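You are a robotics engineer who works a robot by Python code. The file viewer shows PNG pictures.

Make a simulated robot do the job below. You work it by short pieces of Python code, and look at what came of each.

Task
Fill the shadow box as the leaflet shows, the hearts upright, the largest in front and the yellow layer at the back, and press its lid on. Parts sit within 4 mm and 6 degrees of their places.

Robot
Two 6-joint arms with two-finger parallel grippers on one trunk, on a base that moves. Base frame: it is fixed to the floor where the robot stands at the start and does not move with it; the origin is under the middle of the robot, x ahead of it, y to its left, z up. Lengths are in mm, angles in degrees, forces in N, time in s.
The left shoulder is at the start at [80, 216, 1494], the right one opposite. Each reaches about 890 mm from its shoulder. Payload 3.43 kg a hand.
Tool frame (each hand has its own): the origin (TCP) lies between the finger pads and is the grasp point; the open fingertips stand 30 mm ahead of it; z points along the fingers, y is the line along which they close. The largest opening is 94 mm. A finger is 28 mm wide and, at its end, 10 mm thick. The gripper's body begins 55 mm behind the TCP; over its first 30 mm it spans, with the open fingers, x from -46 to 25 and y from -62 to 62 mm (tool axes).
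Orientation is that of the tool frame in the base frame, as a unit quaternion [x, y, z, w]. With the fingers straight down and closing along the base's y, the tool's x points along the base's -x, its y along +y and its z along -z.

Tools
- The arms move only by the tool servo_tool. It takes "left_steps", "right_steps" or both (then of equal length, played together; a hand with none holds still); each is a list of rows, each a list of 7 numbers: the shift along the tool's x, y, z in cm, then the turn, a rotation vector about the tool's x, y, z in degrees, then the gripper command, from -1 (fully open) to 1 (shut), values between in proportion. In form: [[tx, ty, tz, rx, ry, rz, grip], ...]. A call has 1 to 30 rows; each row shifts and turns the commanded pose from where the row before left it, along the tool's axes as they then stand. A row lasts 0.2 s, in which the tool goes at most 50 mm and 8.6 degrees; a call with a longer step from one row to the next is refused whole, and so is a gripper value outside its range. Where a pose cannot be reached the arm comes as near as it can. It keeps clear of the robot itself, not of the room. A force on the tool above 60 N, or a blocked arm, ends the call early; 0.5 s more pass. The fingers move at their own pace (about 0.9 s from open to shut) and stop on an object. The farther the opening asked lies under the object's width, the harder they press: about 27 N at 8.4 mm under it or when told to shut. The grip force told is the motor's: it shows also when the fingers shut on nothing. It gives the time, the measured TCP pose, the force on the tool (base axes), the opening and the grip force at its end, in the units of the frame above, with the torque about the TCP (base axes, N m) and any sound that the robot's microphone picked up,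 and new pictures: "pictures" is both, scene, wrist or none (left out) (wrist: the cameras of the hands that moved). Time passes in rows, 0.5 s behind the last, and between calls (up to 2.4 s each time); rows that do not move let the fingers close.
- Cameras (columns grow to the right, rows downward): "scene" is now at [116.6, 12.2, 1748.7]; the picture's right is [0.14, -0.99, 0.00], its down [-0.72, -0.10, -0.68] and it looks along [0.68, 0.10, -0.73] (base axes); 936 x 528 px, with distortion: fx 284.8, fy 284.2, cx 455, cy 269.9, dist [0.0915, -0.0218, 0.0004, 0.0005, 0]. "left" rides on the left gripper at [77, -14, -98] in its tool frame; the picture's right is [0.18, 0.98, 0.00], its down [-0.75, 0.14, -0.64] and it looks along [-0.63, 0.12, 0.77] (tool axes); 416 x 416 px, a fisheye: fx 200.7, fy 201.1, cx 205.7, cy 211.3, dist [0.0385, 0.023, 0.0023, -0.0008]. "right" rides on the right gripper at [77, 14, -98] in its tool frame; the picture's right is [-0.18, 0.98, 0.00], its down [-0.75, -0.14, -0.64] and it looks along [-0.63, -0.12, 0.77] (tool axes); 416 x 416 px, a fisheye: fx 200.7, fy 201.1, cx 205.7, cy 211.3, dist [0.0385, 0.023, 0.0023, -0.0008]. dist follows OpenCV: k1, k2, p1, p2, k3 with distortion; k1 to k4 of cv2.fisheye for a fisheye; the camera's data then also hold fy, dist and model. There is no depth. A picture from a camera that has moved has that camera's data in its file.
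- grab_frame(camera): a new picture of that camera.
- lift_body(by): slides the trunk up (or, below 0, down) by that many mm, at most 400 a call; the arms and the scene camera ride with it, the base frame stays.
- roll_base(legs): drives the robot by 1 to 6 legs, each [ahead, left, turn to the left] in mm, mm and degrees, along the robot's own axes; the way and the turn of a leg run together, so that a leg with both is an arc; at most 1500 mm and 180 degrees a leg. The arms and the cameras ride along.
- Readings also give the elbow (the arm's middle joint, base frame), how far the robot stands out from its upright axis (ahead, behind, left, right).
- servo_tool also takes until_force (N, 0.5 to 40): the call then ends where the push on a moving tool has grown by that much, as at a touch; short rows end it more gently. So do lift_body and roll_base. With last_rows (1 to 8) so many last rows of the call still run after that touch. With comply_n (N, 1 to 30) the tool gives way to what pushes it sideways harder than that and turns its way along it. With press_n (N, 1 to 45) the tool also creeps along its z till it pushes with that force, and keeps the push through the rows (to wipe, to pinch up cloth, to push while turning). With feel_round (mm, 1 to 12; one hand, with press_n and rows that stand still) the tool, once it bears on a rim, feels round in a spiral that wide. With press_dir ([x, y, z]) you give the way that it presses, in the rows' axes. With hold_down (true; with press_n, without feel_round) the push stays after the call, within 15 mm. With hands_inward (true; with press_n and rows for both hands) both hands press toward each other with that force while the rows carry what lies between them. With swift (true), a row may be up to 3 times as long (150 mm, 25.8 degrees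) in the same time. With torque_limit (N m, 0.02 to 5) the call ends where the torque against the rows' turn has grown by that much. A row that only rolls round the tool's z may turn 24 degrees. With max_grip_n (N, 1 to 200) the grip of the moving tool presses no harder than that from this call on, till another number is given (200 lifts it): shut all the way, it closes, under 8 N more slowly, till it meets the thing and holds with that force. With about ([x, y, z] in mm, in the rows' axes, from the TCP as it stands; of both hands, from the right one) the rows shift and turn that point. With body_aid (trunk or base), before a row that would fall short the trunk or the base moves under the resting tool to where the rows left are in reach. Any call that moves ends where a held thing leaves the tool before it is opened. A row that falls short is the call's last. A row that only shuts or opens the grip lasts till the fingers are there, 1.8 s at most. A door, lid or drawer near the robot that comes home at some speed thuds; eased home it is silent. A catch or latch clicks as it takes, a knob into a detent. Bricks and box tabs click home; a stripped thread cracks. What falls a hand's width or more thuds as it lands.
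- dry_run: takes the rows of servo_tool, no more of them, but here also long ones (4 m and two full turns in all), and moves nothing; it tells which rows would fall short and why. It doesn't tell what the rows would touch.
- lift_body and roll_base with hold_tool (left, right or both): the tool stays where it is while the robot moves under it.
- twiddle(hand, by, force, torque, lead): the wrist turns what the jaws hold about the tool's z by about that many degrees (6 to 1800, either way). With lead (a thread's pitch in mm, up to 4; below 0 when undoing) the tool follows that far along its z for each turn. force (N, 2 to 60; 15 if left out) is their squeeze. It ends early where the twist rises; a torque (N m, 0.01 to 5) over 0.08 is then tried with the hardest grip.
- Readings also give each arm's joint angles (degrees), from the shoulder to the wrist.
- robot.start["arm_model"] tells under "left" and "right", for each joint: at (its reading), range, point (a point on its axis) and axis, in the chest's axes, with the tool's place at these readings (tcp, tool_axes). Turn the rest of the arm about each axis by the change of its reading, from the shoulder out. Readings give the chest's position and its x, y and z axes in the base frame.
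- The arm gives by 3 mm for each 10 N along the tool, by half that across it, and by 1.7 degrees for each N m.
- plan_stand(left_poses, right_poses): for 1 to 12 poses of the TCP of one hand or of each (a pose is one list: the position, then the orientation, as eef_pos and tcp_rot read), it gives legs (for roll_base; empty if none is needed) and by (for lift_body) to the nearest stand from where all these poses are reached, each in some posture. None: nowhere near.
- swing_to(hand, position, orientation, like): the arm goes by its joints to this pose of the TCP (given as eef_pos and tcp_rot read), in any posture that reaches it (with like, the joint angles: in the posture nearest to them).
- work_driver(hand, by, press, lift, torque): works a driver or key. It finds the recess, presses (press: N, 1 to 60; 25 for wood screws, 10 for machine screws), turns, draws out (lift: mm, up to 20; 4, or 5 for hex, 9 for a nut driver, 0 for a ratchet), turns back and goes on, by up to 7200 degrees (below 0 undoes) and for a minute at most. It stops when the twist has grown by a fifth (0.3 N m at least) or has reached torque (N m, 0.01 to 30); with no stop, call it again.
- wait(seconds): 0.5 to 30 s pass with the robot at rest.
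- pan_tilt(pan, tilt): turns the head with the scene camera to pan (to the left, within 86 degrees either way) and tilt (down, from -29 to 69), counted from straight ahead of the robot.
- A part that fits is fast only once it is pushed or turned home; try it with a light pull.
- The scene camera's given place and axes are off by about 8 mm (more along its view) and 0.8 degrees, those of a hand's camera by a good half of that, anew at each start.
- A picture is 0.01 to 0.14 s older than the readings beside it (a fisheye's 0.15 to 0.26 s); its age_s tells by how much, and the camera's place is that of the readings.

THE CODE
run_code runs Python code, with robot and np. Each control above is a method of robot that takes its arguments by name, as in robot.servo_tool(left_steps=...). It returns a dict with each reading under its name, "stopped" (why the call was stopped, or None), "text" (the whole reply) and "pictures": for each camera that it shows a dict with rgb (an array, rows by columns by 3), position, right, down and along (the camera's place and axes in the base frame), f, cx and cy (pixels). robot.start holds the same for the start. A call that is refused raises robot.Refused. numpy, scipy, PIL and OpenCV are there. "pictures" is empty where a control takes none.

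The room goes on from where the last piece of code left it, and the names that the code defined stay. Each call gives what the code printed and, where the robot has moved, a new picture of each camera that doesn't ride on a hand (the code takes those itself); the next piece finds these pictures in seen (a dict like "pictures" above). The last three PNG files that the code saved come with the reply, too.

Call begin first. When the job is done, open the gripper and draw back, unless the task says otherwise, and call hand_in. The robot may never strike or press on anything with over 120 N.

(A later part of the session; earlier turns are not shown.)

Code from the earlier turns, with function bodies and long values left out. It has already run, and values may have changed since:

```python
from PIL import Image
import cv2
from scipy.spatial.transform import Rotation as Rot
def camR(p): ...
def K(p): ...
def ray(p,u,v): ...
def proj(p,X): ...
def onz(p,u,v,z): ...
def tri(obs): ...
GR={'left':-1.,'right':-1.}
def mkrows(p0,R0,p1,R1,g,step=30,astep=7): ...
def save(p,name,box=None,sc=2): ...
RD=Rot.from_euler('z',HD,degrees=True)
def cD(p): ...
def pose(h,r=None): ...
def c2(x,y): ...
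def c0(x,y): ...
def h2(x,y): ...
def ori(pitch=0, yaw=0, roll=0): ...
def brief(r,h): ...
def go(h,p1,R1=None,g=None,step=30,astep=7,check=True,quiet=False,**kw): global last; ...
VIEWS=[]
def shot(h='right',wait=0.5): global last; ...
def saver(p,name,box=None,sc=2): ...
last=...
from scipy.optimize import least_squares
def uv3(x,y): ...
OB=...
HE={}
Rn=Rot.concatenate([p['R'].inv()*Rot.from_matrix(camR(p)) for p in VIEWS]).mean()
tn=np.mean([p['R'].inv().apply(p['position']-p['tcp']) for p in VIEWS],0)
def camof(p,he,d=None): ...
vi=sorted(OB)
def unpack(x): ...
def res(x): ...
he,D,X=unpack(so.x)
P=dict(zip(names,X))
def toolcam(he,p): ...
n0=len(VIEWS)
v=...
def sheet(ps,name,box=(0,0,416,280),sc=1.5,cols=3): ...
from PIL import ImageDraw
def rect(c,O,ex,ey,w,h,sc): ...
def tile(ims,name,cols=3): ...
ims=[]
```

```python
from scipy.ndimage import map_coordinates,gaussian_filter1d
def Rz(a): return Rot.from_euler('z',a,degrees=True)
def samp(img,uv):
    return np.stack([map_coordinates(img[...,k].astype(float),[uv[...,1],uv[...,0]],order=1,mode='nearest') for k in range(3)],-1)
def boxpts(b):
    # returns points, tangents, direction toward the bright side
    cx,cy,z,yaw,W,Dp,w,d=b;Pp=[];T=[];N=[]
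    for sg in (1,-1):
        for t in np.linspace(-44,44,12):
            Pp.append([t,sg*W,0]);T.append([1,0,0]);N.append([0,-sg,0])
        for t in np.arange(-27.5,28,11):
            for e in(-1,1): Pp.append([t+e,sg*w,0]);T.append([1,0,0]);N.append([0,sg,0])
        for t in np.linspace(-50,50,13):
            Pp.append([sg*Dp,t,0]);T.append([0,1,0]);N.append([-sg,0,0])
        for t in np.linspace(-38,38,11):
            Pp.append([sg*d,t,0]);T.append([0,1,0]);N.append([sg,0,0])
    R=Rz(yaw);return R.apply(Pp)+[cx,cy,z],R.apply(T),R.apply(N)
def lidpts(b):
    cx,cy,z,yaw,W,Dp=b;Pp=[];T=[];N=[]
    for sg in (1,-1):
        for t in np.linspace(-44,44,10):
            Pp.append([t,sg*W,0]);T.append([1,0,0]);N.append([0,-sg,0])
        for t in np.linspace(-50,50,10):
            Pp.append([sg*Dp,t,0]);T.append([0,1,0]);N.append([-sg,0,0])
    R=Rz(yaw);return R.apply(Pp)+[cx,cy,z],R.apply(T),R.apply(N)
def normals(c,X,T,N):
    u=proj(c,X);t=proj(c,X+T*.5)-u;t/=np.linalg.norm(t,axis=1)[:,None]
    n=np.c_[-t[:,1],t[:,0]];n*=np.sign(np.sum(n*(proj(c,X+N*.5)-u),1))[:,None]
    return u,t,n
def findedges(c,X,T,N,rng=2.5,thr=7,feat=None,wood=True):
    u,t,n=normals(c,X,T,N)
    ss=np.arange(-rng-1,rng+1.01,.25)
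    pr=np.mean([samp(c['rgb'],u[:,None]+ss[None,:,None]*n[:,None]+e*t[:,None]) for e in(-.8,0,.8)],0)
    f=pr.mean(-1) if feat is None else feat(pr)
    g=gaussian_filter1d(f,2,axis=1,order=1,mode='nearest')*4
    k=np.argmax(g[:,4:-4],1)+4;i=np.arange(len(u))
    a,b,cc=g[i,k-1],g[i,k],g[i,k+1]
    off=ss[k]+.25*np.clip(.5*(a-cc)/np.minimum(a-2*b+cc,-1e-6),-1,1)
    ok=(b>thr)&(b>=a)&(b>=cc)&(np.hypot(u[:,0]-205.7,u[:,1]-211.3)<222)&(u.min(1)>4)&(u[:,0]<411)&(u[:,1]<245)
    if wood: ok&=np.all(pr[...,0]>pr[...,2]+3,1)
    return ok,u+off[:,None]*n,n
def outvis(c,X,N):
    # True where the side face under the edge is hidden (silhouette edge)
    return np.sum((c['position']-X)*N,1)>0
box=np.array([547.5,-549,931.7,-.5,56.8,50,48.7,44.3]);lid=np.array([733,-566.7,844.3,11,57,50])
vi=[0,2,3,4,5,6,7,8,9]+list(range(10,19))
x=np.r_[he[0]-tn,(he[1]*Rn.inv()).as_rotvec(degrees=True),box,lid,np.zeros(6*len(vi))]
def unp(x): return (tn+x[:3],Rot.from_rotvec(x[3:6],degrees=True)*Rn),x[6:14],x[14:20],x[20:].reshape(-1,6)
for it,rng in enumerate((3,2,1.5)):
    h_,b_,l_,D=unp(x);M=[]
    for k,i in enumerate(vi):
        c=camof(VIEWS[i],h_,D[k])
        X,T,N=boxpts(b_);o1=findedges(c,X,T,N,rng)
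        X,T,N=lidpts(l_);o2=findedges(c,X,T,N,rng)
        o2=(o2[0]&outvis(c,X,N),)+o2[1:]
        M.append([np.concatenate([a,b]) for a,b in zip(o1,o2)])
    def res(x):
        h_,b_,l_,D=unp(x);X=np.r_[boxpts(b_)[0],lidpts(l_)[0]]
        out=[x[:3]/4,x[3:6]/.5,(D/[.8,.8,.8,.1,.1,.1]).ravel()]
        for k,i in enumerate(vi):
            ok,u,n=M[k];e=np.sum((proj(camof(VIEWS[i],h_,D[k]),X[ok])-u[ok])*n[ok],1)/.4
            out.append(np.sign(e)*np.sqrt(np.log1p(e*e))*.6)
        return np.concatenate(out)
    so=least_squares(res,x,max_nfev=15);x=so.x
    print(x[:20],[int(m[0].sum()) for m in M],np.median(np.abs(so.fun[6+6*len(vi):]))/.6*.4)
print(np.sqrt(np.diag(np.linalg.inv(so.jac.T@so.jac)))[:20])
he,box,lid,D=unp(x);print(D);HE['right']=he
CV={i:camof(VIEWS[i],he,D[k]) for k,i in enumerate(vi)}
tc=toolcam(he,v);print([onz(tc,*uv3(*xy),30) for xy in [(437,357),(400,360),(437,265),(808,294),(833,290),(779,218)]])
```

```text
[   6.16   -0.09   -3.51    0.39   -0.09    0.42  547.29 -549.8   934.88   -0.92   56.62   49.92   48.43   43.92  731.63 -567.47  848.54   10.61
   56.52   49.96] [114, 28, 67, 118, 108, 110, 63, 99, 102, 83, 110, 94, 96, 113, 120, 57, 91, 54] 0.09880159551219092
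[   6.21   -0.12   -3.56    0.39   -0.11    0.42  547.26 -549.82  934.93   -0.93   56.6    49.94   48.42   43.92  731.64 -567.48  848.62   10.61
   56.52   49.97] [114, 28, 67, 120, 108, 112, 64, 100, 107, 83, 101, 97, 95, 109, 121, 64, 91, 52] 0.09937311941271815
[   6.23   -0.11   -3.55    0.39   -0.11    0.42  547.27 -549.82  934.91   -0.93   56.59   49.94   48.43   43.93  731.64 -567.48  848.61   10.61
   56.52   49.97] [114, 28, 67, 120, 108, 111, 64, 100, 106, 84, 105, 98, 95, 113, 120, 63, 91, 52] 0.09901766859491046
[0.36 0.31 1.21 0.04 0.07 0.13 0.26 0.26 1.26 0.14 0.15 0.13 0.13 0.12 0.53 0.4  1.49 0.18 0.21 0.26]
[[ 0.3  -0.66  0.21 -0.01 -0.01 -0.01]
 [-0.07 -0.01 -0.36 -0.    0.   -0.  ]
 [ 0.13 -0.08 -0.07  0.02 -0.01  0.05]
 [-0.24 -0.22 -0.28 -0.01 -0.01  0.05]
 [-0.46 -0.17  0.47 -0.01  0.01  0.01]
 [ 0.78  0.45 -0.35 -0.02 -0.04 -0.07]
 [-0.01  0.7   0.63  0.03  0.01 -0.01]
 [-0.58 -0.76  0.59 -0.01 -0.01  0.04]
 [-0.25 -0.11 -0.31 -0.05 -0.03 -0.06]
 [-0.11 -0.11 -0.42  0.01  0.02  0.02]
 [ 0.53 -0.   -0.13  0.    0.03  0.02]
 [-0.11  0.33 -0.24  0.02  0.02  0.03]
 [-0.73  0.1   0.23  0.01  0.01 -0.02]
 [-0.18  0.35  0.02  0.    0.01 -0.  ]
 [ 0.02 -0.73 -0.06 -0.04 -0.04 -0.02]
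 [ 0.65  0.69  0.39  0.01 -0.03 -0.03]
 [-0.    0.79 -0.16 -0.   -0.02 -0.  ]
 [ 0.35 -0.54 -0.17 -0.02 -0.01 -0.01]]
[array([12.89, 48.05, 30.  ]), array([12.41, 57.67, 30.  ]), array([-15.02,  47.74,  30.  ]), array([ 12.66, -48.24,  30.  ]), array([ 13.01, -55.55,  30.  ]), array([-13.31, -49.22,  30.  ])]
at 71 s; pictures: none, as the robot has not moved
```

```python
LN=['purple','teal','pink','yellow','blue','white','green','red']
ZT=844.0
def layerframe(l):
    x0,y0,yaw,lean=l
    return np.array([x0,y0,ZT]),Rz(yaw)*Rot.from_euler('y',lean,degrees=True)
def platepts(c,O,R,hw,H,th,bottom=False,zmin=22,zmax=None):
    # silhouette samples of a plate: local x normal, y width, z height
    cl=R.inv().apply(c['position']-O);Pp=[];T=[];N=[]
    sx=np.sign(cl[0])*th/2
    for t in np.linspace(-hw+5,hw-5,12):
        Pp.append([-sx if cl[2]>H else sx,t,H]);T.append([0,1,0]);N.append([sx*50,0,0])
        if bottom: Pp.append([sx,t,0]);T.append([0,1,0]);N.append([-sx*50,0,0])
    for sg in(1,-1):
        for t in np.linspace(zmin,zmax or H-5,8):
            Pp.append([-sx if sg*cl[1]>hw else sx,sg*hw,t]);T.append([0,0,1]);N.append([0,-sg,0])
    N=np.array(N,float);N/=np.linalg.norm(N,axis=1)[:,None]
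    return R.apply(Pp)+O,R.apply(T),R.apply(N)
def findedges2(c,X,T,N,rng=2,thr=10):
    u,t,n=normals(c,X,T,N)
    ss=np.arange(-rng-1,rng+1.01,.25)
    pr=np.mean([samp(c['rgb'],u[:,None]+ss[None,:,None]*n[:,None]+e*t[:,None]) for e in(-.8,0,.8)],0)
    g=np.linalg.norm(gaussian_filter1d(pr,2,axis=1,order=1,mode='nearest')*4,axis=2)
    k=np.argmax(g[:,4:-4],1)+4;i=np.arange(len(u))
    a,b,cc=g[i,k-1],g[i,k],g[i,k+1]
    off=ss[k]+.25*np.clip(.5*(a-cc)/np.minimum(a-2*b+cc,-1e-6),-1,1)
    ok=(b>thr)&(b>=a)&(b>=cc)&(np.hypot(u[:,0]-205.7,u[:,1]-211.3)<222)&(u.min(1)>4)&(u[:,0]<411)&(u[:,1]<245)
    return ok,u+off[:,None]*n,n
FM=np.zeros((416,416),np.uint8)
for poly in ([(205,105),(250,170),(335,305),(365,308),(398,366),(444,366),(444,262),(392,105)],[(808,55),(772,218),(805,302),(840,297),(900,222),(970,70)],[(0,0),(1248,0),(1000,70),(808,65),(392,115),(240,170),(200,110)]):
    cv2.fillPoly(FM,[np.array([uv3(*q) for q in poly]).round().astype(np.int32)],1)
FM=cv2.dilate(FM,np.ones((5,5),np.uint8))
def unmasked(u,FM=FM):
    q=np.clip(u.round().astype(int),0,415);return FM[q[:,1],q[:,0]]==0
def visible(c,X,me,LAY,hw,H):
    ok=np.ones(len(X),bool);C=c['position']
    for n,l in LAY.items():
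        if n==me: continue
        O,R=layerframe(l);a=R.inv().apply(C-O);b=R.inv().apply(X-O)
        t=a[0]/(a[0]-b[:,0]);q=a+t[:,None]*(b-a)
        ok&=~((t>0)&(t<1)&(np.abs(q[:,1])<hw+3)&(q[:,2]<H+4))
    for t in np.linspace(0,1,60):
        q=C+t*(X-C);ok&=~((np.abs(q[:,0]-box[0])<53)&(np.abs(q[:,1]-box[1])<60)&(q[:,2]<box[2]+3))
    return ok
LAY={}
for n in LN:
    m=(P[n+'L']+P[n+'R'])/2;LAY[n]=np.array([m[0]-.3,m[1]-.7,-1.2,0])
y=np.r_[48,80.5,2,np.concatenate([LAY[n] for n in LN])]
for rng in (4,3,2,1.5):
    LAY={n:y[3+4*k:7+4*k] for k,n in enumerate(LN)};M=[]
    for i,c in CV.items():
        for k,n in enumerate(LN):
            O,R=layerframe(LAY[n]);X,T,N=platepts(c,O,R,*y[:3])
            ok,u,nn=findedges2(c,X,T,N,rng);ok&=unmasked(u)&visible(c,X,n,LAY,*y[:2])
            cl=R.inv().apply(c['position']-O)
            if abs(cl[0])<18: continue
            if ok.sum(): M.append((c,k,ok,u,nn))
    def res(y):
        out=[[(y[2]-2)/.3]]
        for c,k,ok,u,nn in M:
            X=platepts(c,*layerframe(y[3+4*k:7+4*k]),*y[:3])[0]
            e=np.sum((proj(c,X[ok])-u[ok])*nn[ok],1)/(.25*rng);out.append(np.sign(e)*np.sqrt(np.log1p(e*e)))
        return np.concatenate(out)
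    so=least_squares(res,y,max_nfev=8);y=so.x
    print(y[:3],len(so.fun),np.median(np.abs(so.fun))*.25*rng)
LAY={n:y[3+4*k:7+4*k].copy() for k,n in enumerate(LN)};LDIM=y[:3].copy()
for n in LN: print(n,LAY[n],'top x',LAY[n][0]+80*np.sin(np.radians(LAY[n][3])))
```

```text
[47.93 80.72  0.34] 2154 0.3997984239230985
[47.96 80.59  0.23] 2176 0.34938932588250815
[47.95 80.5   0.21] 2159 0.2872500672885854
[47.95 80.44  0.17] 2136 0.24820756812638972
purple [ 510.03 -698.94   -1.36    1.35] top x 511.92387943056167
teal [ 542.9  -699.76   -0.73   -2.28] top x 539.7174026645208
pink [ 574.63 -700.01   -0.6    -1.67] top x 572.2906736797721
yellow [ 606.67 -701.33   -0.9     3.75] top x 611.9058241209184
blue [ 641.36 -701.71   -0.94   -1.49] top x 639.2718369614452
white [ 674.93 -701.99   -1.78    2.46] top x 678.3742714157547
green [ 707.29 -702.66   -0.83   -1.82] top x 704.7521144156249
red [ 740.65 -703.48   -1.04   -1.82] top x 738.103407578682
at 71 s; pictures: none, as the robot has not moved
```

```python
def gw(w): return float(1-2*w/94)
def grip(h,g,**kw):
    global last
    GR[h]=g
    last=robot.servo_tool(**{h+'_steps':[[0,0,0,0,0,0,g]]},pictures='none',**kw);return last
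def fitcam(p,b=None,rngs=(3,2,1.5),mask=None,uselid=False,sel=None,verbose=True):
    # refine the camera (and so the TCP) against the box rim
    b=box if b is None else b
    X,T,N=boxpts(b)
    if uselid: X,T,N=[np.r_[a,c] for a,c in zip((X,T,N),lidpts(lid))]
    d=np.zeros(6)
    for rng in rngs:
        c=camof(p,HE[p['hand']],d);ok,u,n=findedges(c,X,T,N,rng)
        if uselid: ok[-40:]&=outvis(c,X,N)[-40:]
        if mask is not None: ok&=unmasked(u,mask)
        if sel is not None: ok&=sel(c,X)
        def res(d):
            e=np.sum((proj(camof(p,HE[p['hand']],d),X[ok])-u[ok])*n[ok],1)/.3
            return np.r_[d/[1.5,1.5,1.,.08,.08,.1],np.sign(e)*np.sqrt(np.log1p(e*e))*.7]
        so=least_squares(res,d,max_nfev=15);d=so.x
    c=camof(p,HE[p['hand']],d);c['d']=d;c['edges']=u[ok]
    if verbose: print('fit d',d,'n',ok.sum(),'med px %.2f'%(np.median(np.abs(so.fun[6:]))/.7*.3),'tcp',c['tcp'])
    return c
G0=ori(0,-90-.93)
go('right',[548,-497,985],G0,g=1.0)
go('right',[548,-497,972],G0)
v=shot();c=fitcam(v);saver(v,'a.png',(0,0,416,280),3)
go('right',[548,-497,957],G0,step=1.5,until_force=2)
print(last['text'])
v=shot();c=fitcam(v);brief(last,'right')
go('right',[548,-497,985],G0)
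```

```text
t 73.1 stop None pos [ 549.17 -496.76  983.7 ] z [0.0, 0.0, -1.0] y [1.0, -0.016, 0.0] F [ 0.3 -0.4  0.4] w 0.0 19.8 j [-6.6, 19.1, 0.0, 82.3, 0.0, -101.3, 97.2]
t 73.7 stop None pos [ 547.3  -497.37  971.9 ] z [-0.001, 0.002, -1.0] y [1.0, -0.014, -0.001] F [0.1 0.3 0.2] w 0.0 19.9 j [-6.5, 18.8, 0.0, 80.5, 0.1, -99.3, 97.0]
fit d [-0.06 -0.37  0.15  0.    0.01  0.01] n 46 med px 0.12 tcp [ 547.38 -497.61  972.35]
t 76.4 stop stopped in row 8 (right hand): the force on the tool changed by as much as was asked; the commanded pose now lies on the row's line, as far along as the tool got pos [ 547.61 -496.82  964.6 ] z [-0.001, 0.002, -1.0] y [1.0, -0.014, -0.001] F [0.4 0.1 0.4] w 0.0 20.0 j [-6.4, 18.9, 0.0, 79.1, 0.1, -97.9, 97.0]
time: 76.4
left_eef_pos: [389.7, 324.7, 1120.2]
left_tcp_rot: [-0.395, 0.893, 0.09, 0.196]
left_force: [-0.5, -0.2, 0.1]
left_moment: [-0.03, 0.0, 0.02]
left_gripper_width: 94.3
left_gripper_force: 0.1
left_joint angles: [7.7, 4.8, 0.0, 124.1, 3.1, -104.1, -6.5]
left_elbow: [180.9, 36.9, 1134.4]
right_eef_pos: [735.5, 75.8, 964.6]
right_tcp_rot: [0.364, 0.931, 0.0, -0.001]
right_force: [0.2, 0.3, 0.4]
right_moment: [0.0, 0.0, 0.03]
right_gripper_width: 0.0
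right_gripper_force: 20.0
right_joint angles: [-6.4, 18.9, 0.0, 79.1, 0.1, -97.9, 97.0]
right_elbow: [549.1, -182.3, 1162.9]
right joints allow a turn about the tool's z of: [70.0, -270.0]
trunk travel left (down, up): [-825.0, 15.0]
robot x, y, heading: [247.0, -223.7, 47.9]
stands out: [597.0, 362.0, 339.0, 354.0]
chest position: [248.0, -220.9, 1493.9]
chest axes: [[0.6715, 0.741, -0.0001], [-0.741, 0.6715, 0.0], [0.0, 0.0001, 1.0]]
head pan, tilt: [-14.9, 47.9]
stopped in row 8 (right hand): the force on the tool changed by as much as was asked; the commanded pose now lies on the row's line, as far along as the tool got
fit d [-0.12 -0.74  0.13  0.    0.01  0.04] n 41 med px 0.14 tcp [ 547.49 -497.55  964.73]
t 76.9 stop None pos [ 547.61 -496.82  964.6 ] z [-0.001, 0.002, -1.0] y [1.0, -0.014, -0.001] F [-0.3  0.   0.3] w 0.0 19.1 j [-6.4, 18.9, 0.0, 79.1, 0.1, -97.9, 97.0]
t 77.4 stop None pos [ 548.29 -497.42  985.1 ] z [0.001, 0.003, -1.0] y [1.0, -0.014, 0.001] F [ 1.1  0.6 -0.7] w 0.0 19.4 j [-6.4, 19.3, 0.0, 82.3, 0.1, -101.4, 96.9]
at 77 s; pictures: scene, a.png
```

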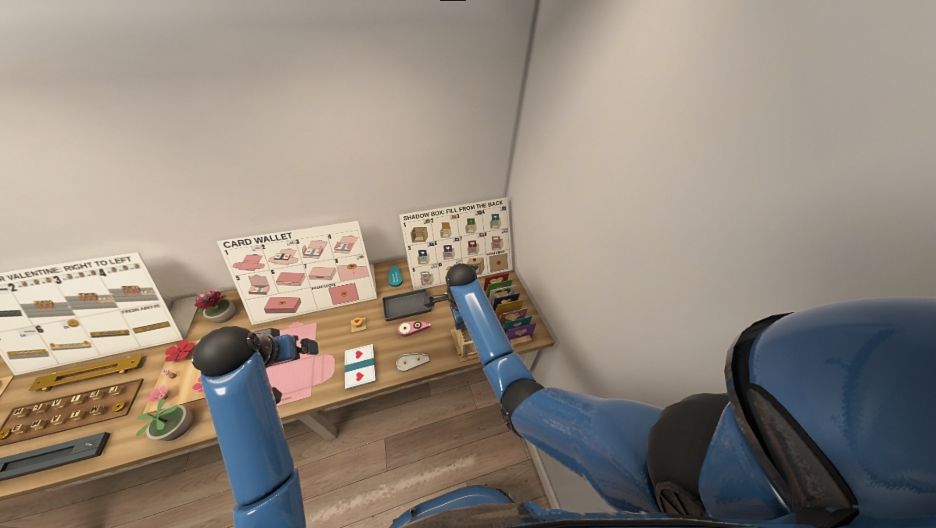

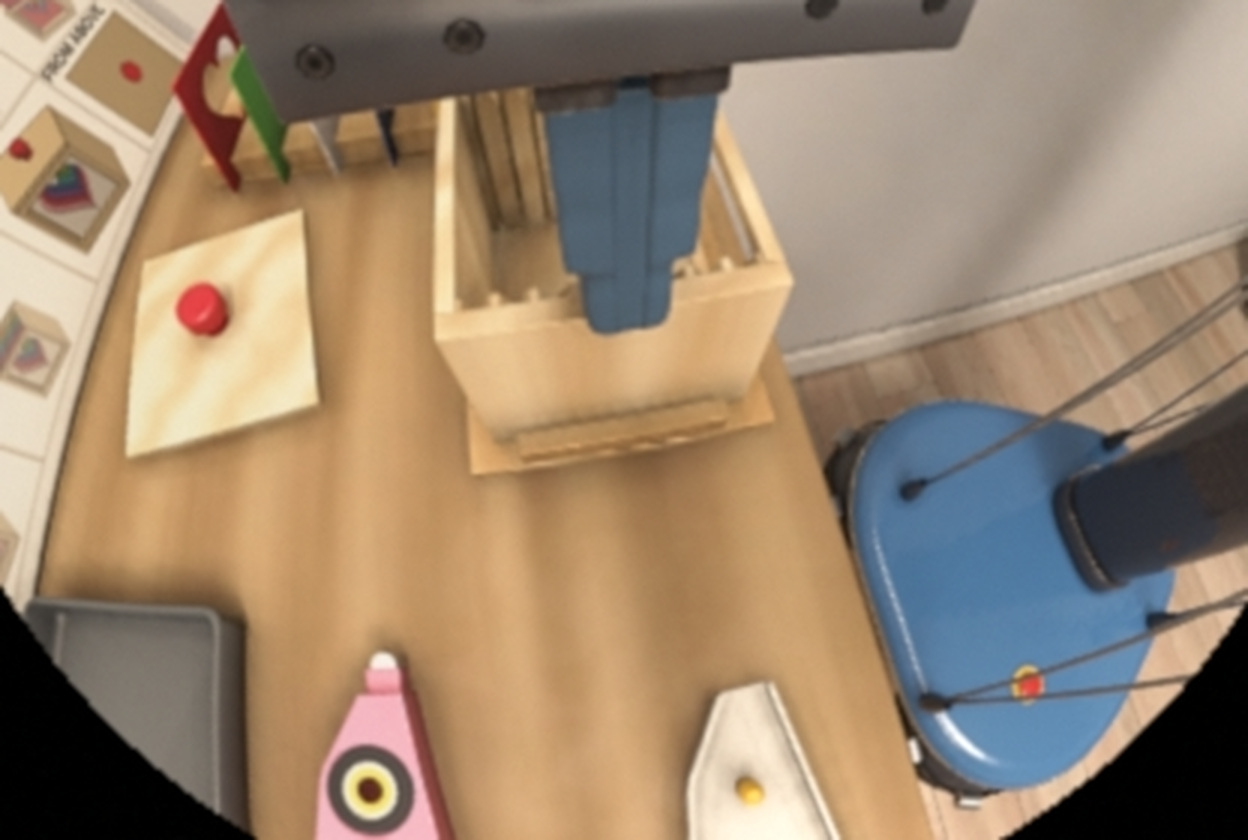

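```python
RX={n:509.8+33*k for k,n in enumerate(LN)}
LTOP=ZT+80.3
GY=ori(0,-91.1)
def overlay(c,segs,name,box_=(100,20,330,230),sc=5):
    im=Image.fromarray(c['rgb']).crop(box_).rotate(180);im=im.resize((im.width*sc,im.height*sc),Image.BICUBIC);dr=ImageDraw.Draw(im)
    for A,B,col in segs:
        u=proj(c,np.linspace(A,B,20))
        q=np.c_[(box_[2]-1-u[:,0]+.5)*sc-.5,(box_[3]-1-u[:,1]+.5)*sc-.5]
        dr.line([tuple(a) for a in q],fill=col,width=1)
    if name: im.save(name)
    return np.array(im)
def platesegs(O,R,col=(255,0,255),hw=48,H=80.3):
    q=R.apply([[0,-hw,0],[0,hw,0],[0,hw,H],[0,-hw,H]])+O
    return [(q[i],q[(i+1)%4],col) for i in range(4)]
def boxsegs(col=(0,255,255)):
    out=[]
    for a,b in((box[5],box[4]),(box[7],box[6])):
        q=Rz(box[3]).apply([[a,b,0],[a,-b,0],[-a,-b,0],[-a,b,0]])+box[:3]
        out+=[(q[i],q[(i+1)%4],col) for i in range(4)]
    return out
go('right',[RX['yellow']+.5,LAY['yellow'][1],985],GY,g=gw(20),quiet=True)
go('right',[RX['yellow']+.5,LAY['yellow'][1],962],GY)
v=shot();c=fitcam(v,uselid=True)
overlay(c,boxsegs()+sum([platesegs(*layerframe(LAY[n])) for n in LN],[]),'a.png',(40,0,380,230),4);
```

```text
t 80.2 stop None pos [ 610.84 -700.86  961.4 ] z [-0.005, -0.004, -1.0] y [1.0, -0.022, -0.005] F [-0.1 -0.3  0. ] w 20.1 0.1 j [15.6, 35.1, 0.0, 52.4, -0.3, -87.6, 75.4]
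fit d [-0.74  0.06  1.42 -0.   -0.   -0.06] n 42 med px 0.14 tcp [ 609.48 -700.7   962.62]
at 81 s; pictures: scene, a.png
```

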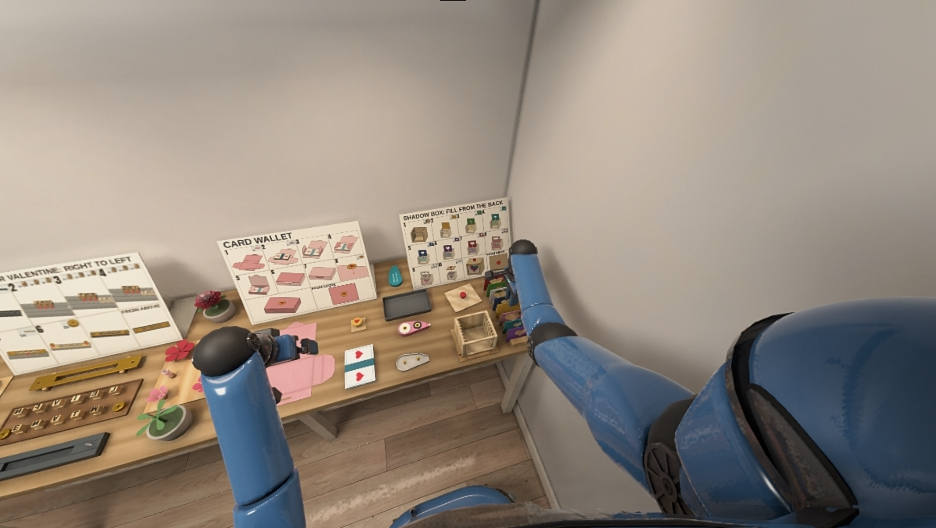

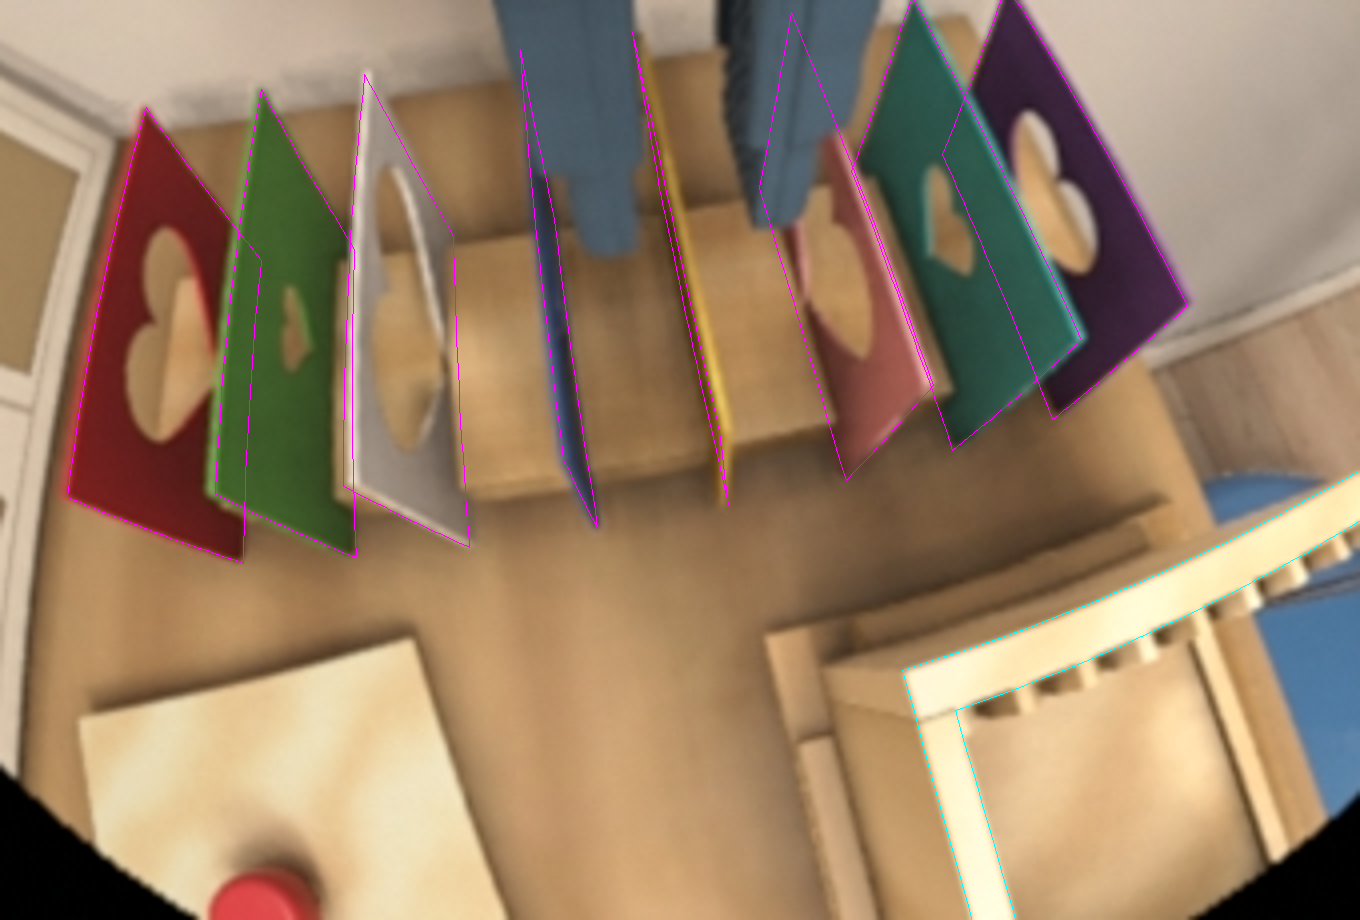

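```python
def aim(c,p1,R1=None,step=20,astep=5,g=None,quiet=False,h='right',**kw):
    # move by the difference between a picture-fitted pose and the target
    global last
    if g is not None: GR[h]=g
    rows=mkrows(c['tcp'],c['R'],p1,c['R'] if R1 is None else R1,GR[h],step,astep)
    assert len(rows)<=30
    t=robot.dry_run(**{h+'_steps':rows})['text']
    if 'every row is in reach' not in t: print('DRY',t); raise RuntimeError('reach')
    last=robot.servo_tool(**{h+'_steps':rows},pictures='none',**kw)
    if not quiet or last['stopped']: brief(last,h)
    return last
def rel(dp,dR=None,h='right',**kw):
    p,R=pose(h)
    return aim(dict(tcp=p,R=R),p+dp,R if dR is None else dR*R,h=h,**kw)
aim(c,[609.3,LAY['yellow'][1],LTOP+20],GY,step=5,until_force=4)
v=shot();c=fitcam(v,uselid=True);cpre=c
grip('right',1.0);brief(last,'right')
v=shot();c=fitcam(v,uselid=True);cg=c
a=overlay(cpre,boxsegs()+platesegs(*layerframe(LAY['yellow'])),None,(130,60,290,230),5)
b=overlay(c,[],None,(130,60,290,230),5)
tile([a,b],'a.png',2)
```

```text
t 81.8 stop None pos [ 609.54 -701.36  943.3 ] z [-0.003, 0.003, -1.0] y [1.0, -0.025, -0.003] F [-0.4 -0.3  0.4] w 20.1 0.0 j [16.0, 36.0, 0.0, 47.4, 0.2, -83.5, 75.0]
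fit d [ 0.42 -0.58  0.27  0.02  0.    0.05] n 39 med px 0.20 tcp [ 610.03 -702.01  943.67]
t 83.1 stop None pos [ 609.18 -701.41  942.9 ] z [-0.001, 0.004, -1.0] y [1.0, -0.016, -0.001] F [-0.8 -0.2  0.2] w 0.4 26.9 j [15.9, 36.1, 0.0, 47.2, 0.2, -83.5, 74.6]
fit d [ 0.54 -0.64  0.74  0.01  0.    0.02] n 39 med px 0.23 tcp [ 609.86 -702.05  943.64]
at 84 s; pictures: scene, a.png
```

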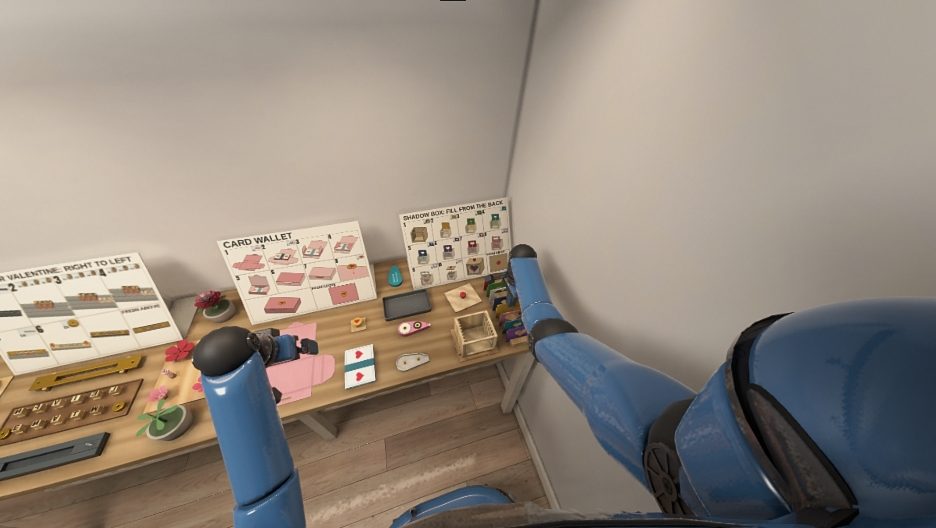

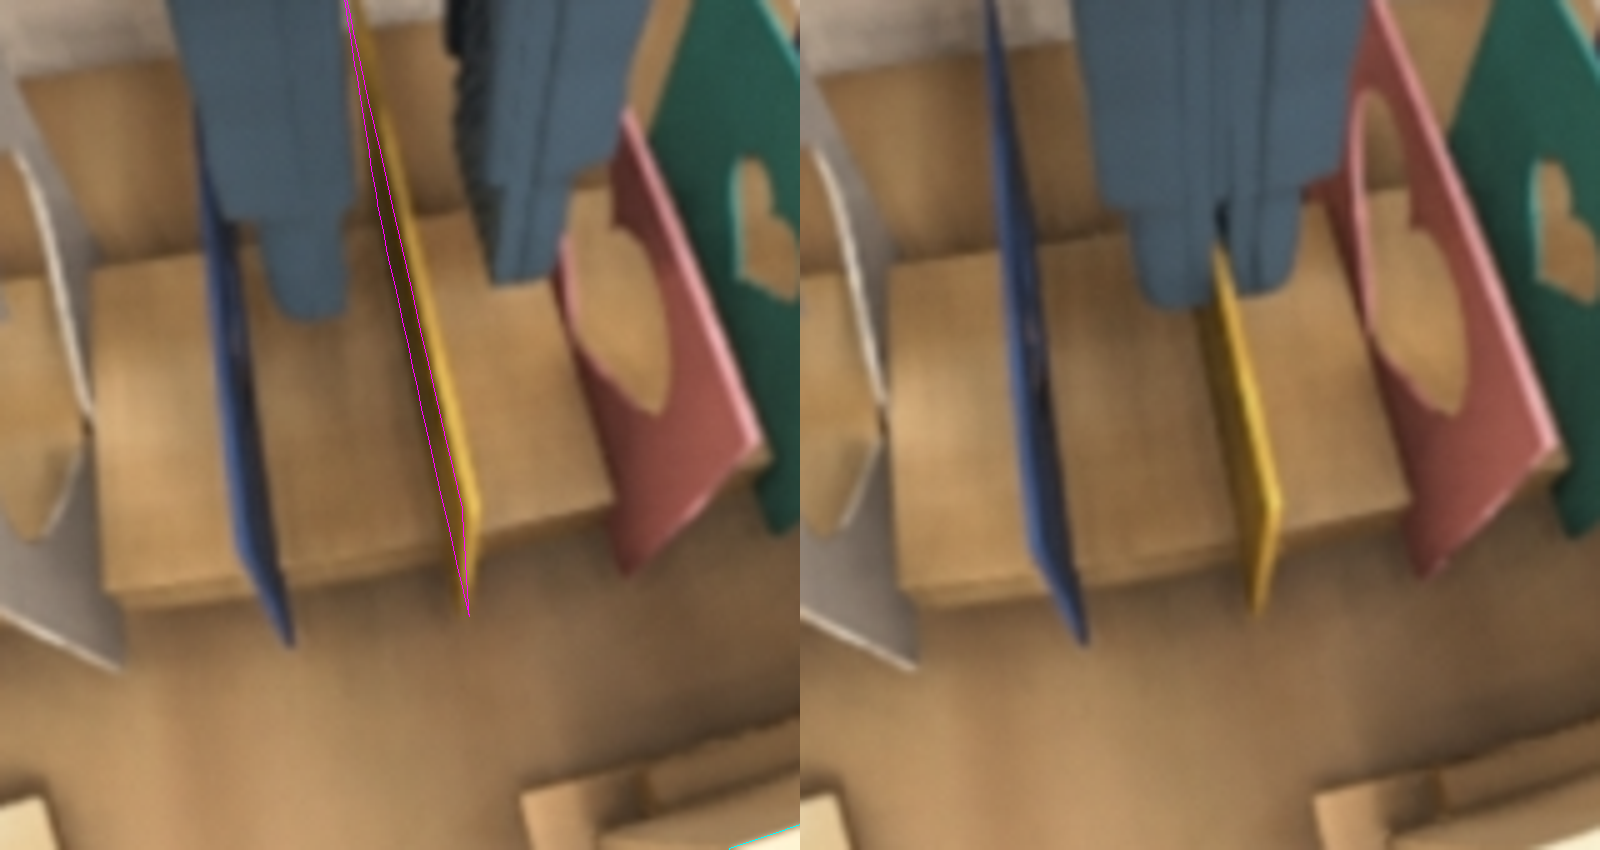

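```python
def slot(k): return Rz(box[3]).apply([38.5-11*k,0,0])+box[:3]
rel([0,0,26],step=6,until_force=5)
rel([0,0,80],step=25)
S=slot(0);print(S)
go('right',S+[0,0,112],G0,step=20)
v=shot();c=fitcam(v)
# plate frame in the tool: origin bottom middle
def held(c,ih):
    R=c['R']*Rot.from_euler('y',ih[2],degrees=True)*Rot.from_euler('x',ih[3] if len(ih)>3 else 0,degrees=True)
    top=c['tcp']+c['R'].apply([ih[0],0,ih[1]])
    Rp=R*Rot.from_matrix(np.array([[0,1,0],[1,0,0],[0,0,-1]]).T)
    return top-Rp.apply([0,0,80.3]),Rp
IH=[.7,19.3,0]
a=overlay(c,boxsegs()+platesegs(*held(c,IH)),None,(90,50,250,220),5)
b=overlay(c,[],None,(90,50,250,220),5)
tile([a,b],'a.png',2);print(held(c,IH)[0])
```

```text
t 85.1 stop None pos [ 611.18 -702.44  971.2 ] z [0.0, 0.004, -1.0] y [1.0, -0.014, 0.0] F [-0.   0.9  0. ] w 0.4 27.0 j [16.0, 35.0, 0.0, 53.9, 0.2, -88.9, 74.6]
t 86.3 stop None pos [ 610.28 -702.18 1050.8 ] z [-0.001, 0.004, -1.0] y [1.0, -0.016, -0.001] F [ 0.6 -0.2  0. ] w 0.4 27.0 j [16.0, 34.7, 0.0, 68.9, 0.2, -103.7, 74.6]
[ 585.76 -550.44  934.91]
t 88.5 stop None pos [ 589.   -551.18 1044.7 ] z [-0.001, 0.004, -1.0] y [1.0, -0.016, -0.001] F [ 0.6  1.  -0.6] w 0.4 27.0 j [0.2, 26.8, 0.0, 81.4, 0.2, -108.2, 90.4]
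fit d [-1.29 -0.62  0.24 -0.01  0.    0.07] n 77 med px 0.12 tcp [ 587.85 -551.67 1045.14]
[ 587.71 -550.61  945.54]
at 89 s; pictures: scene, a.png
```

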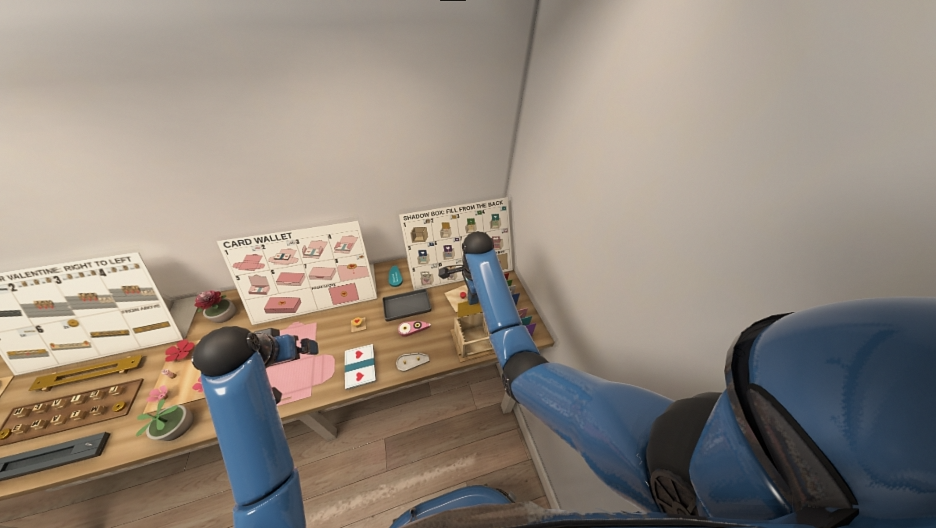

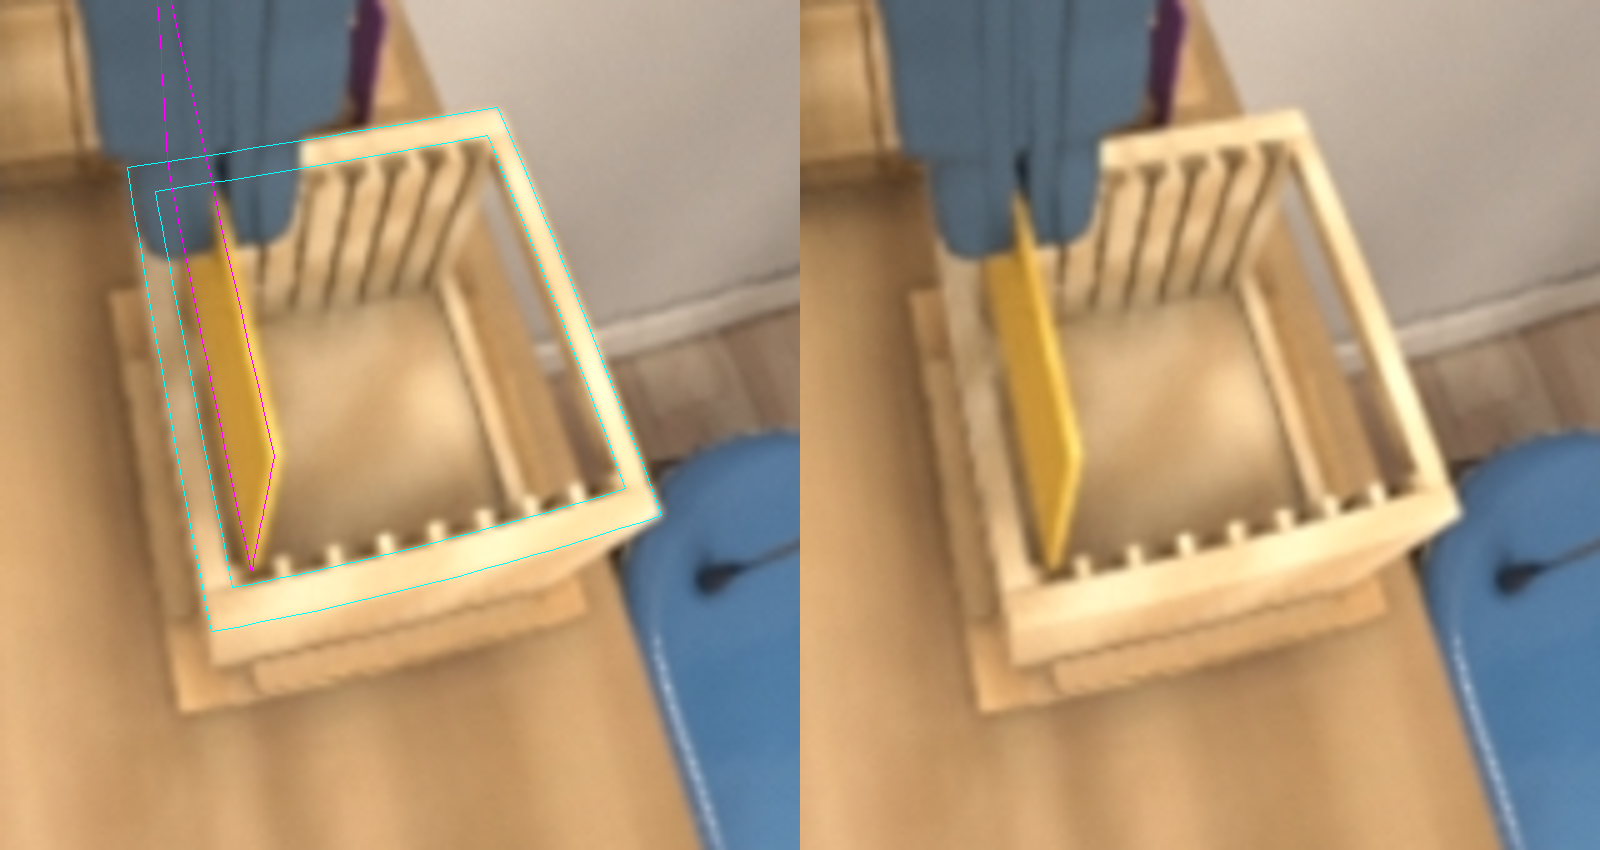

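```python
def tcp_for(O,R,ih):
    return O-(held(dict(tcp=np.zeros(3),R=R),ih)[0])
def state(c,k,ih):
    O,Rp=held(c,ih);e=Rz(box[3]).inv().apply(O-slot(k));a=(Rz(box[3]).inv()*Rp).as_rotvec(degrees=True)
    print('  layer bottom vs slot',e,'rot',a,'F',RD.inv().apply(last['right_force']).round(1),'M',RD.inv().apply(last['right_moment']).round(2));return e,a
def align(k,ih,h=3,n=4,tol=.3):
    global c,v
    for i in range(n):
        aim(c,tcp_for(slot(k)+[0,0,h],G0,ih),G0,quiet=True,step=8)
        v=shot();c=fitcam(v,verbose=False);e,a=state(c,k,ih)
        if abs(e[1])<tol and abs(e[0])<.7 and np.abs(a).max()<.4: break
def look(name='a.png',ih=None,bx=(90,50,250,220)):
    a=overlay(c,boxsegs()+(platesegs(*held(c,ih)) if ih is not None else []),None,bx,5)
    tile([a,overlay(c,[],None,bx,5)],name,2)
align(0,IH)
look('a.png',IH)
rel([0,0,-10],step=1.5,until_force=2)
v=shot();c=fitcam(v);state(c,0,IH);look('b.png',IH)
```

```text
layer bottom vs slot [0.42 1.35 3.1 ] rot [ 0.05 -0.47  0.2 ] F [-0.3  0.5 -0.1] M [ 0.    0.03 -0.03]
  layer bottom vs slot [-0.82 -1.11  2.77] rot [-0.21  0.16 -0.4 ] F [ 0.3 -0.2  0.6] M [ 0.01 -0.04  0.01]
  layer bottom vs slot [ 0.23 -0.03  3.58] rot [-0.24  0.28  0.17] F [ 0.2 -0.8 -0.3] M [ 0.02 -0.01  0.04]
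t 94.0 stop None pos [ 585.6  -549.79 1028.  ] z [-0.005, -0.004, -1.0] y [1.0, -0.014, -0.005] F [-0.4 -0.4 -0.6] w 0.4 27.4 j [-0.1, 26.0, 0.0, 79.5, -0.3, -105.7, 90.6]
fit d [ 0.06 -0.94 -0.21 -0.02 -0.01  0.04] n 73 med px 0.09 tcp [ 585.73 -550.81 1027.99]
  layer bottom vs slot [-0.5  -0.11 -6.52] rot [-0.26  0.27  0.17] F [ 0.5  0.3 -0.4] M [0.01 0.02 0.01]
at 94 s; pictures: scene, a.png, b.png
```

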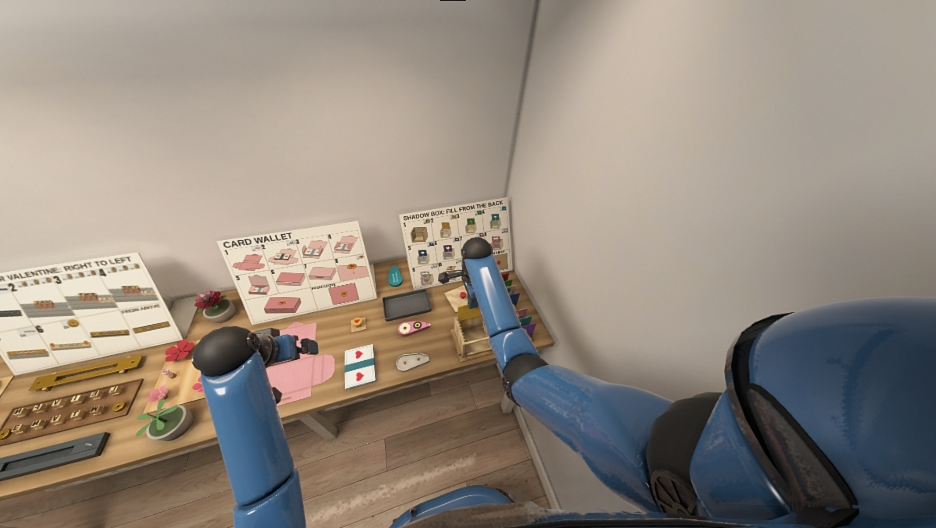

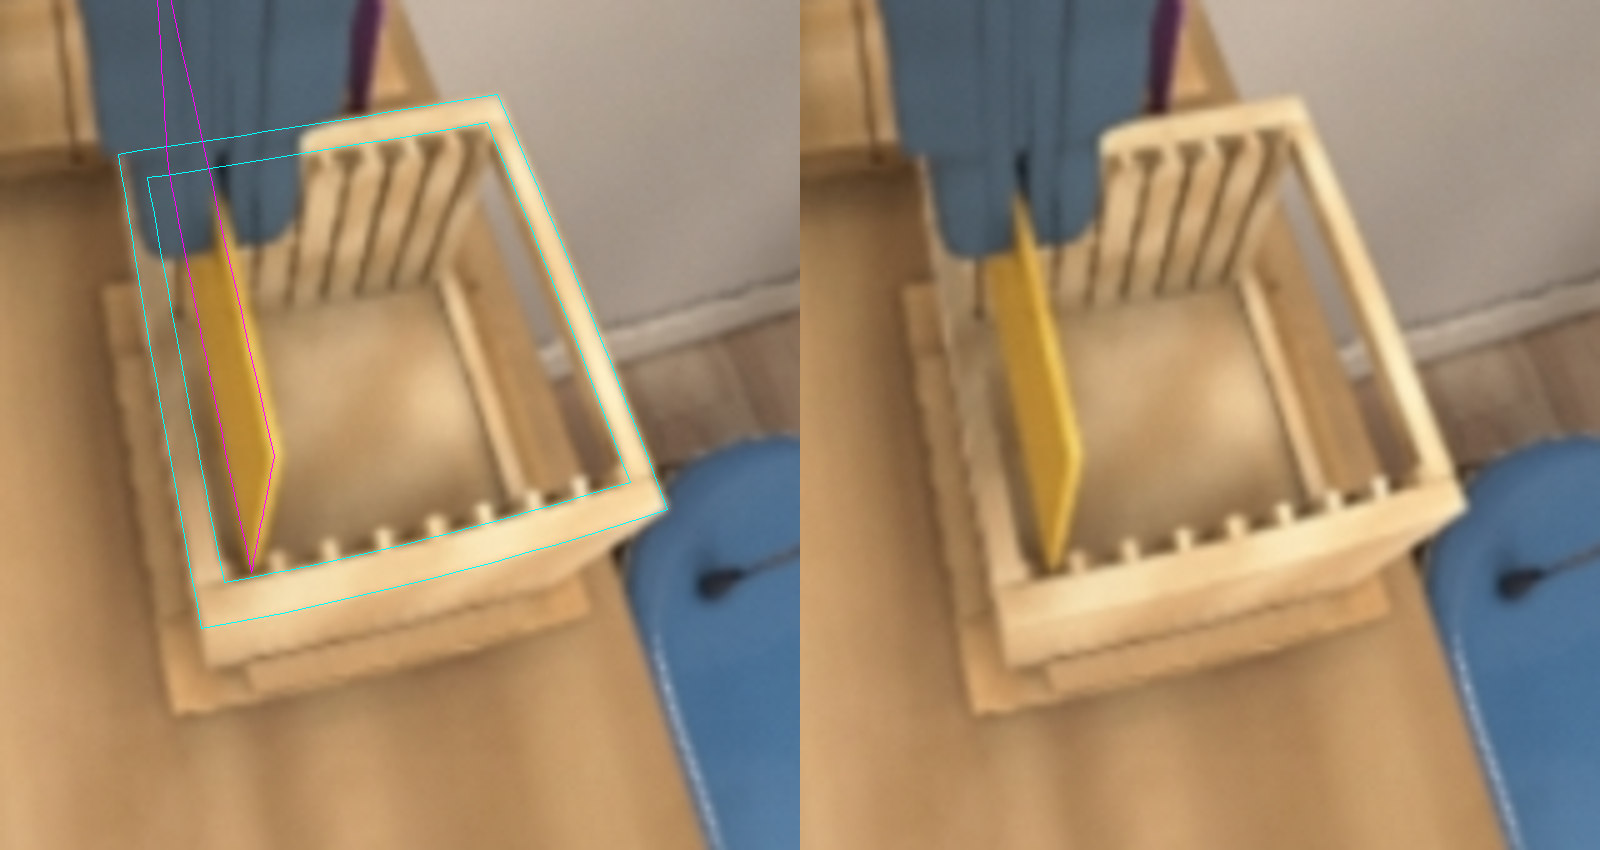

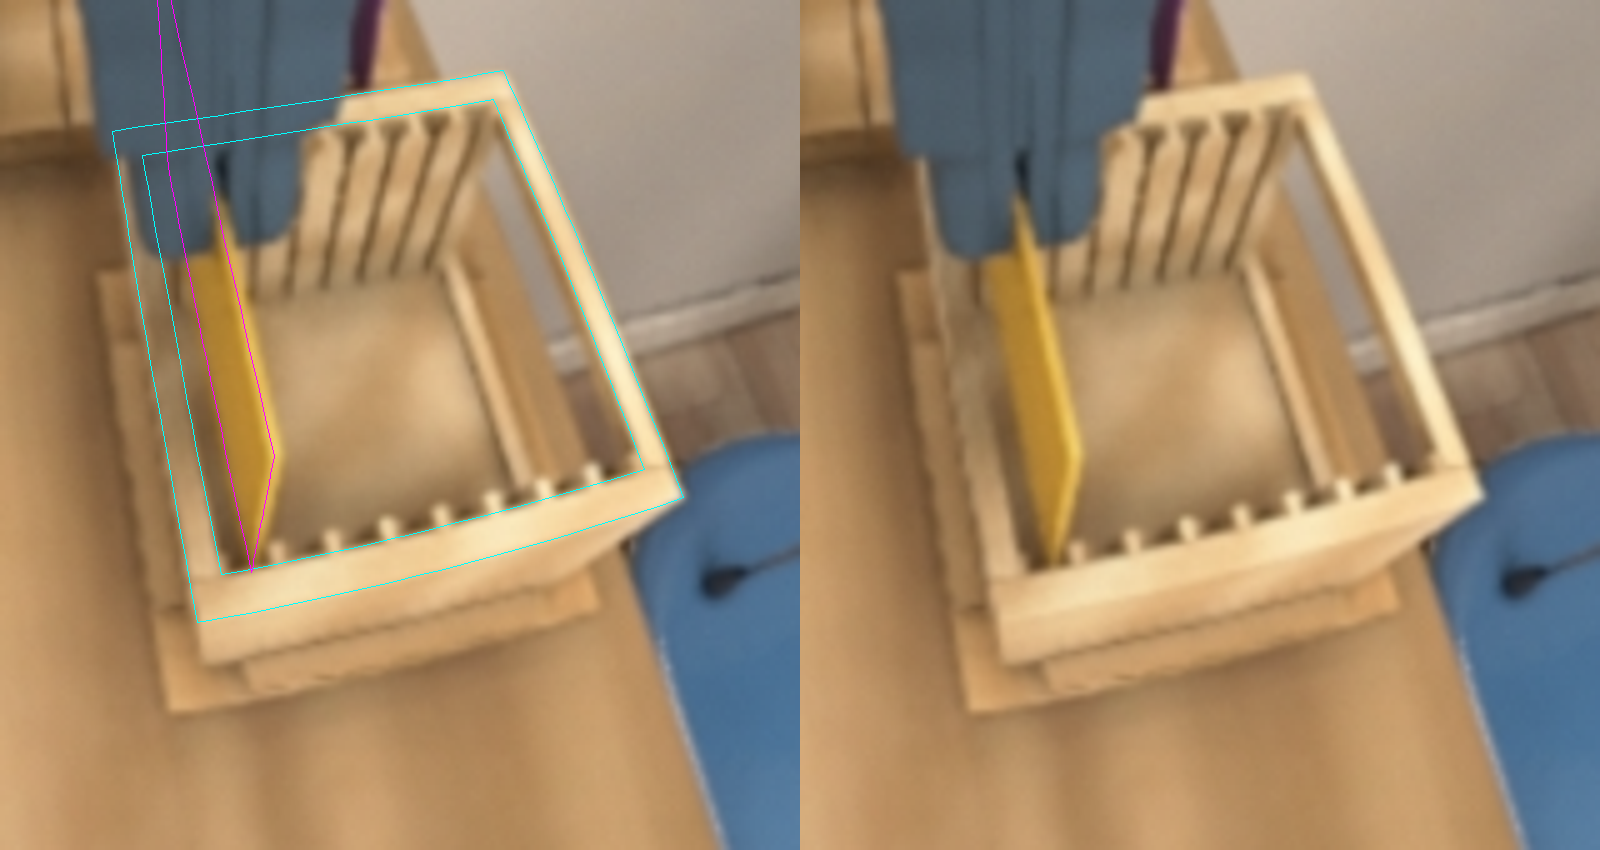

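```python
def sink(k,ih,zs=(1003,980,966.7)):
    global c,v
    for z in zs:
        p=tcp_for(slot(k),c['R'],ih);p[2]=z
        p[:2]=c['tcp'][:2]+.5*(p[:2]-c['tcp'][:2])
        r=aim(c,p,None,step=3.5,until_force=4,quiet=True)
        v=shot();c=fitcam(v,verbose=False);state(c,k,ih)
        if r['stopped']: return False
    return True
print(sink(0,IH),c['tcp']);look('a.png',IH,(70,30,280,250))
```

```text
layer bottom vs slot [ -0.34  -0.35 -31.07] rot [-0.25  0.26  0.12] F [ 0.8 -0.3 -1.2] M [ 0.05 -0.02 -0.03]
  layer bottom vs slot [  0.28  -0.17 -54.74] rot [-0.26  0.26  0.12] F [-0.1 -0.6 -0.3] M [0.01 0.03 0.02]
  layer bottom vs slot [ -0.3   -0.13 -67.14] rot [-0.27  0.28  0.09] F [ 0.6 -0.2  0. ] M [-0.01 -0.01 -0.02]
True [ 585.93 -550.81  967.37]
at 101 s; pictures: scene
```

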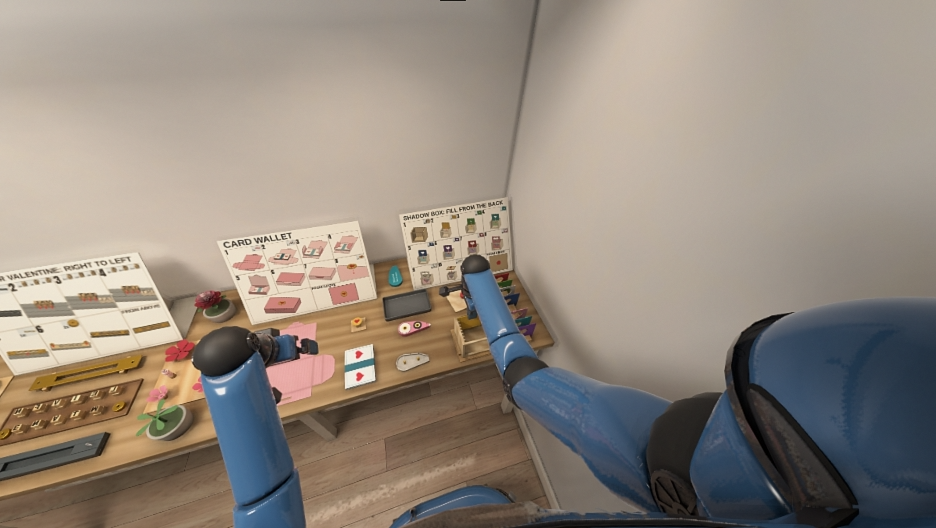

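```python
look('b.png',IH)
rel([0,0,-1],quiet=True,until_force=3)
grip('right',gw(20));print([l for l in last['text'].split('\n') if 'sound' in l or 'hear' in l],last.keys())
rel([0,0,20],quiet=True)
go('right',[555,-555,990],G0,quiet=True)
v=shot();c=fitcam(v)
overlay(c,[],'c.png',(70,30,290,230),5);
```

```text
[] dict_keys(['stopped', 'text', 'time', 'left_eef_pos', 'left_tcp_rot', 'left_force', 'left_mean force', 'left_moment', 'left_gripper_width', 'left_gripper_force', 'left_joint angles', 'left_elbow', 'right_eef_pos', 'right_tcp_rot', 'right_force', 'right_mean force', 'right_moment', 'right_gripper_width', 'right_gripper_force', 'right_joint angles', 'right_elbow', "right joints allow a turn about the tool's z of", 'trunk travel left (down, up)', 'robot x, y, heading', 'stands out', 'chest position', 'chest axes', 'head pan, tilt', 'pictures'])
fit d [ 0.3   0.29 -0.36 -0.01 -0.01 -0.04] n 76 med px 0.09 tcp [ 555.33 -554.36  987.74]
at 104 s; pictures: scene, b.png, c.png
```

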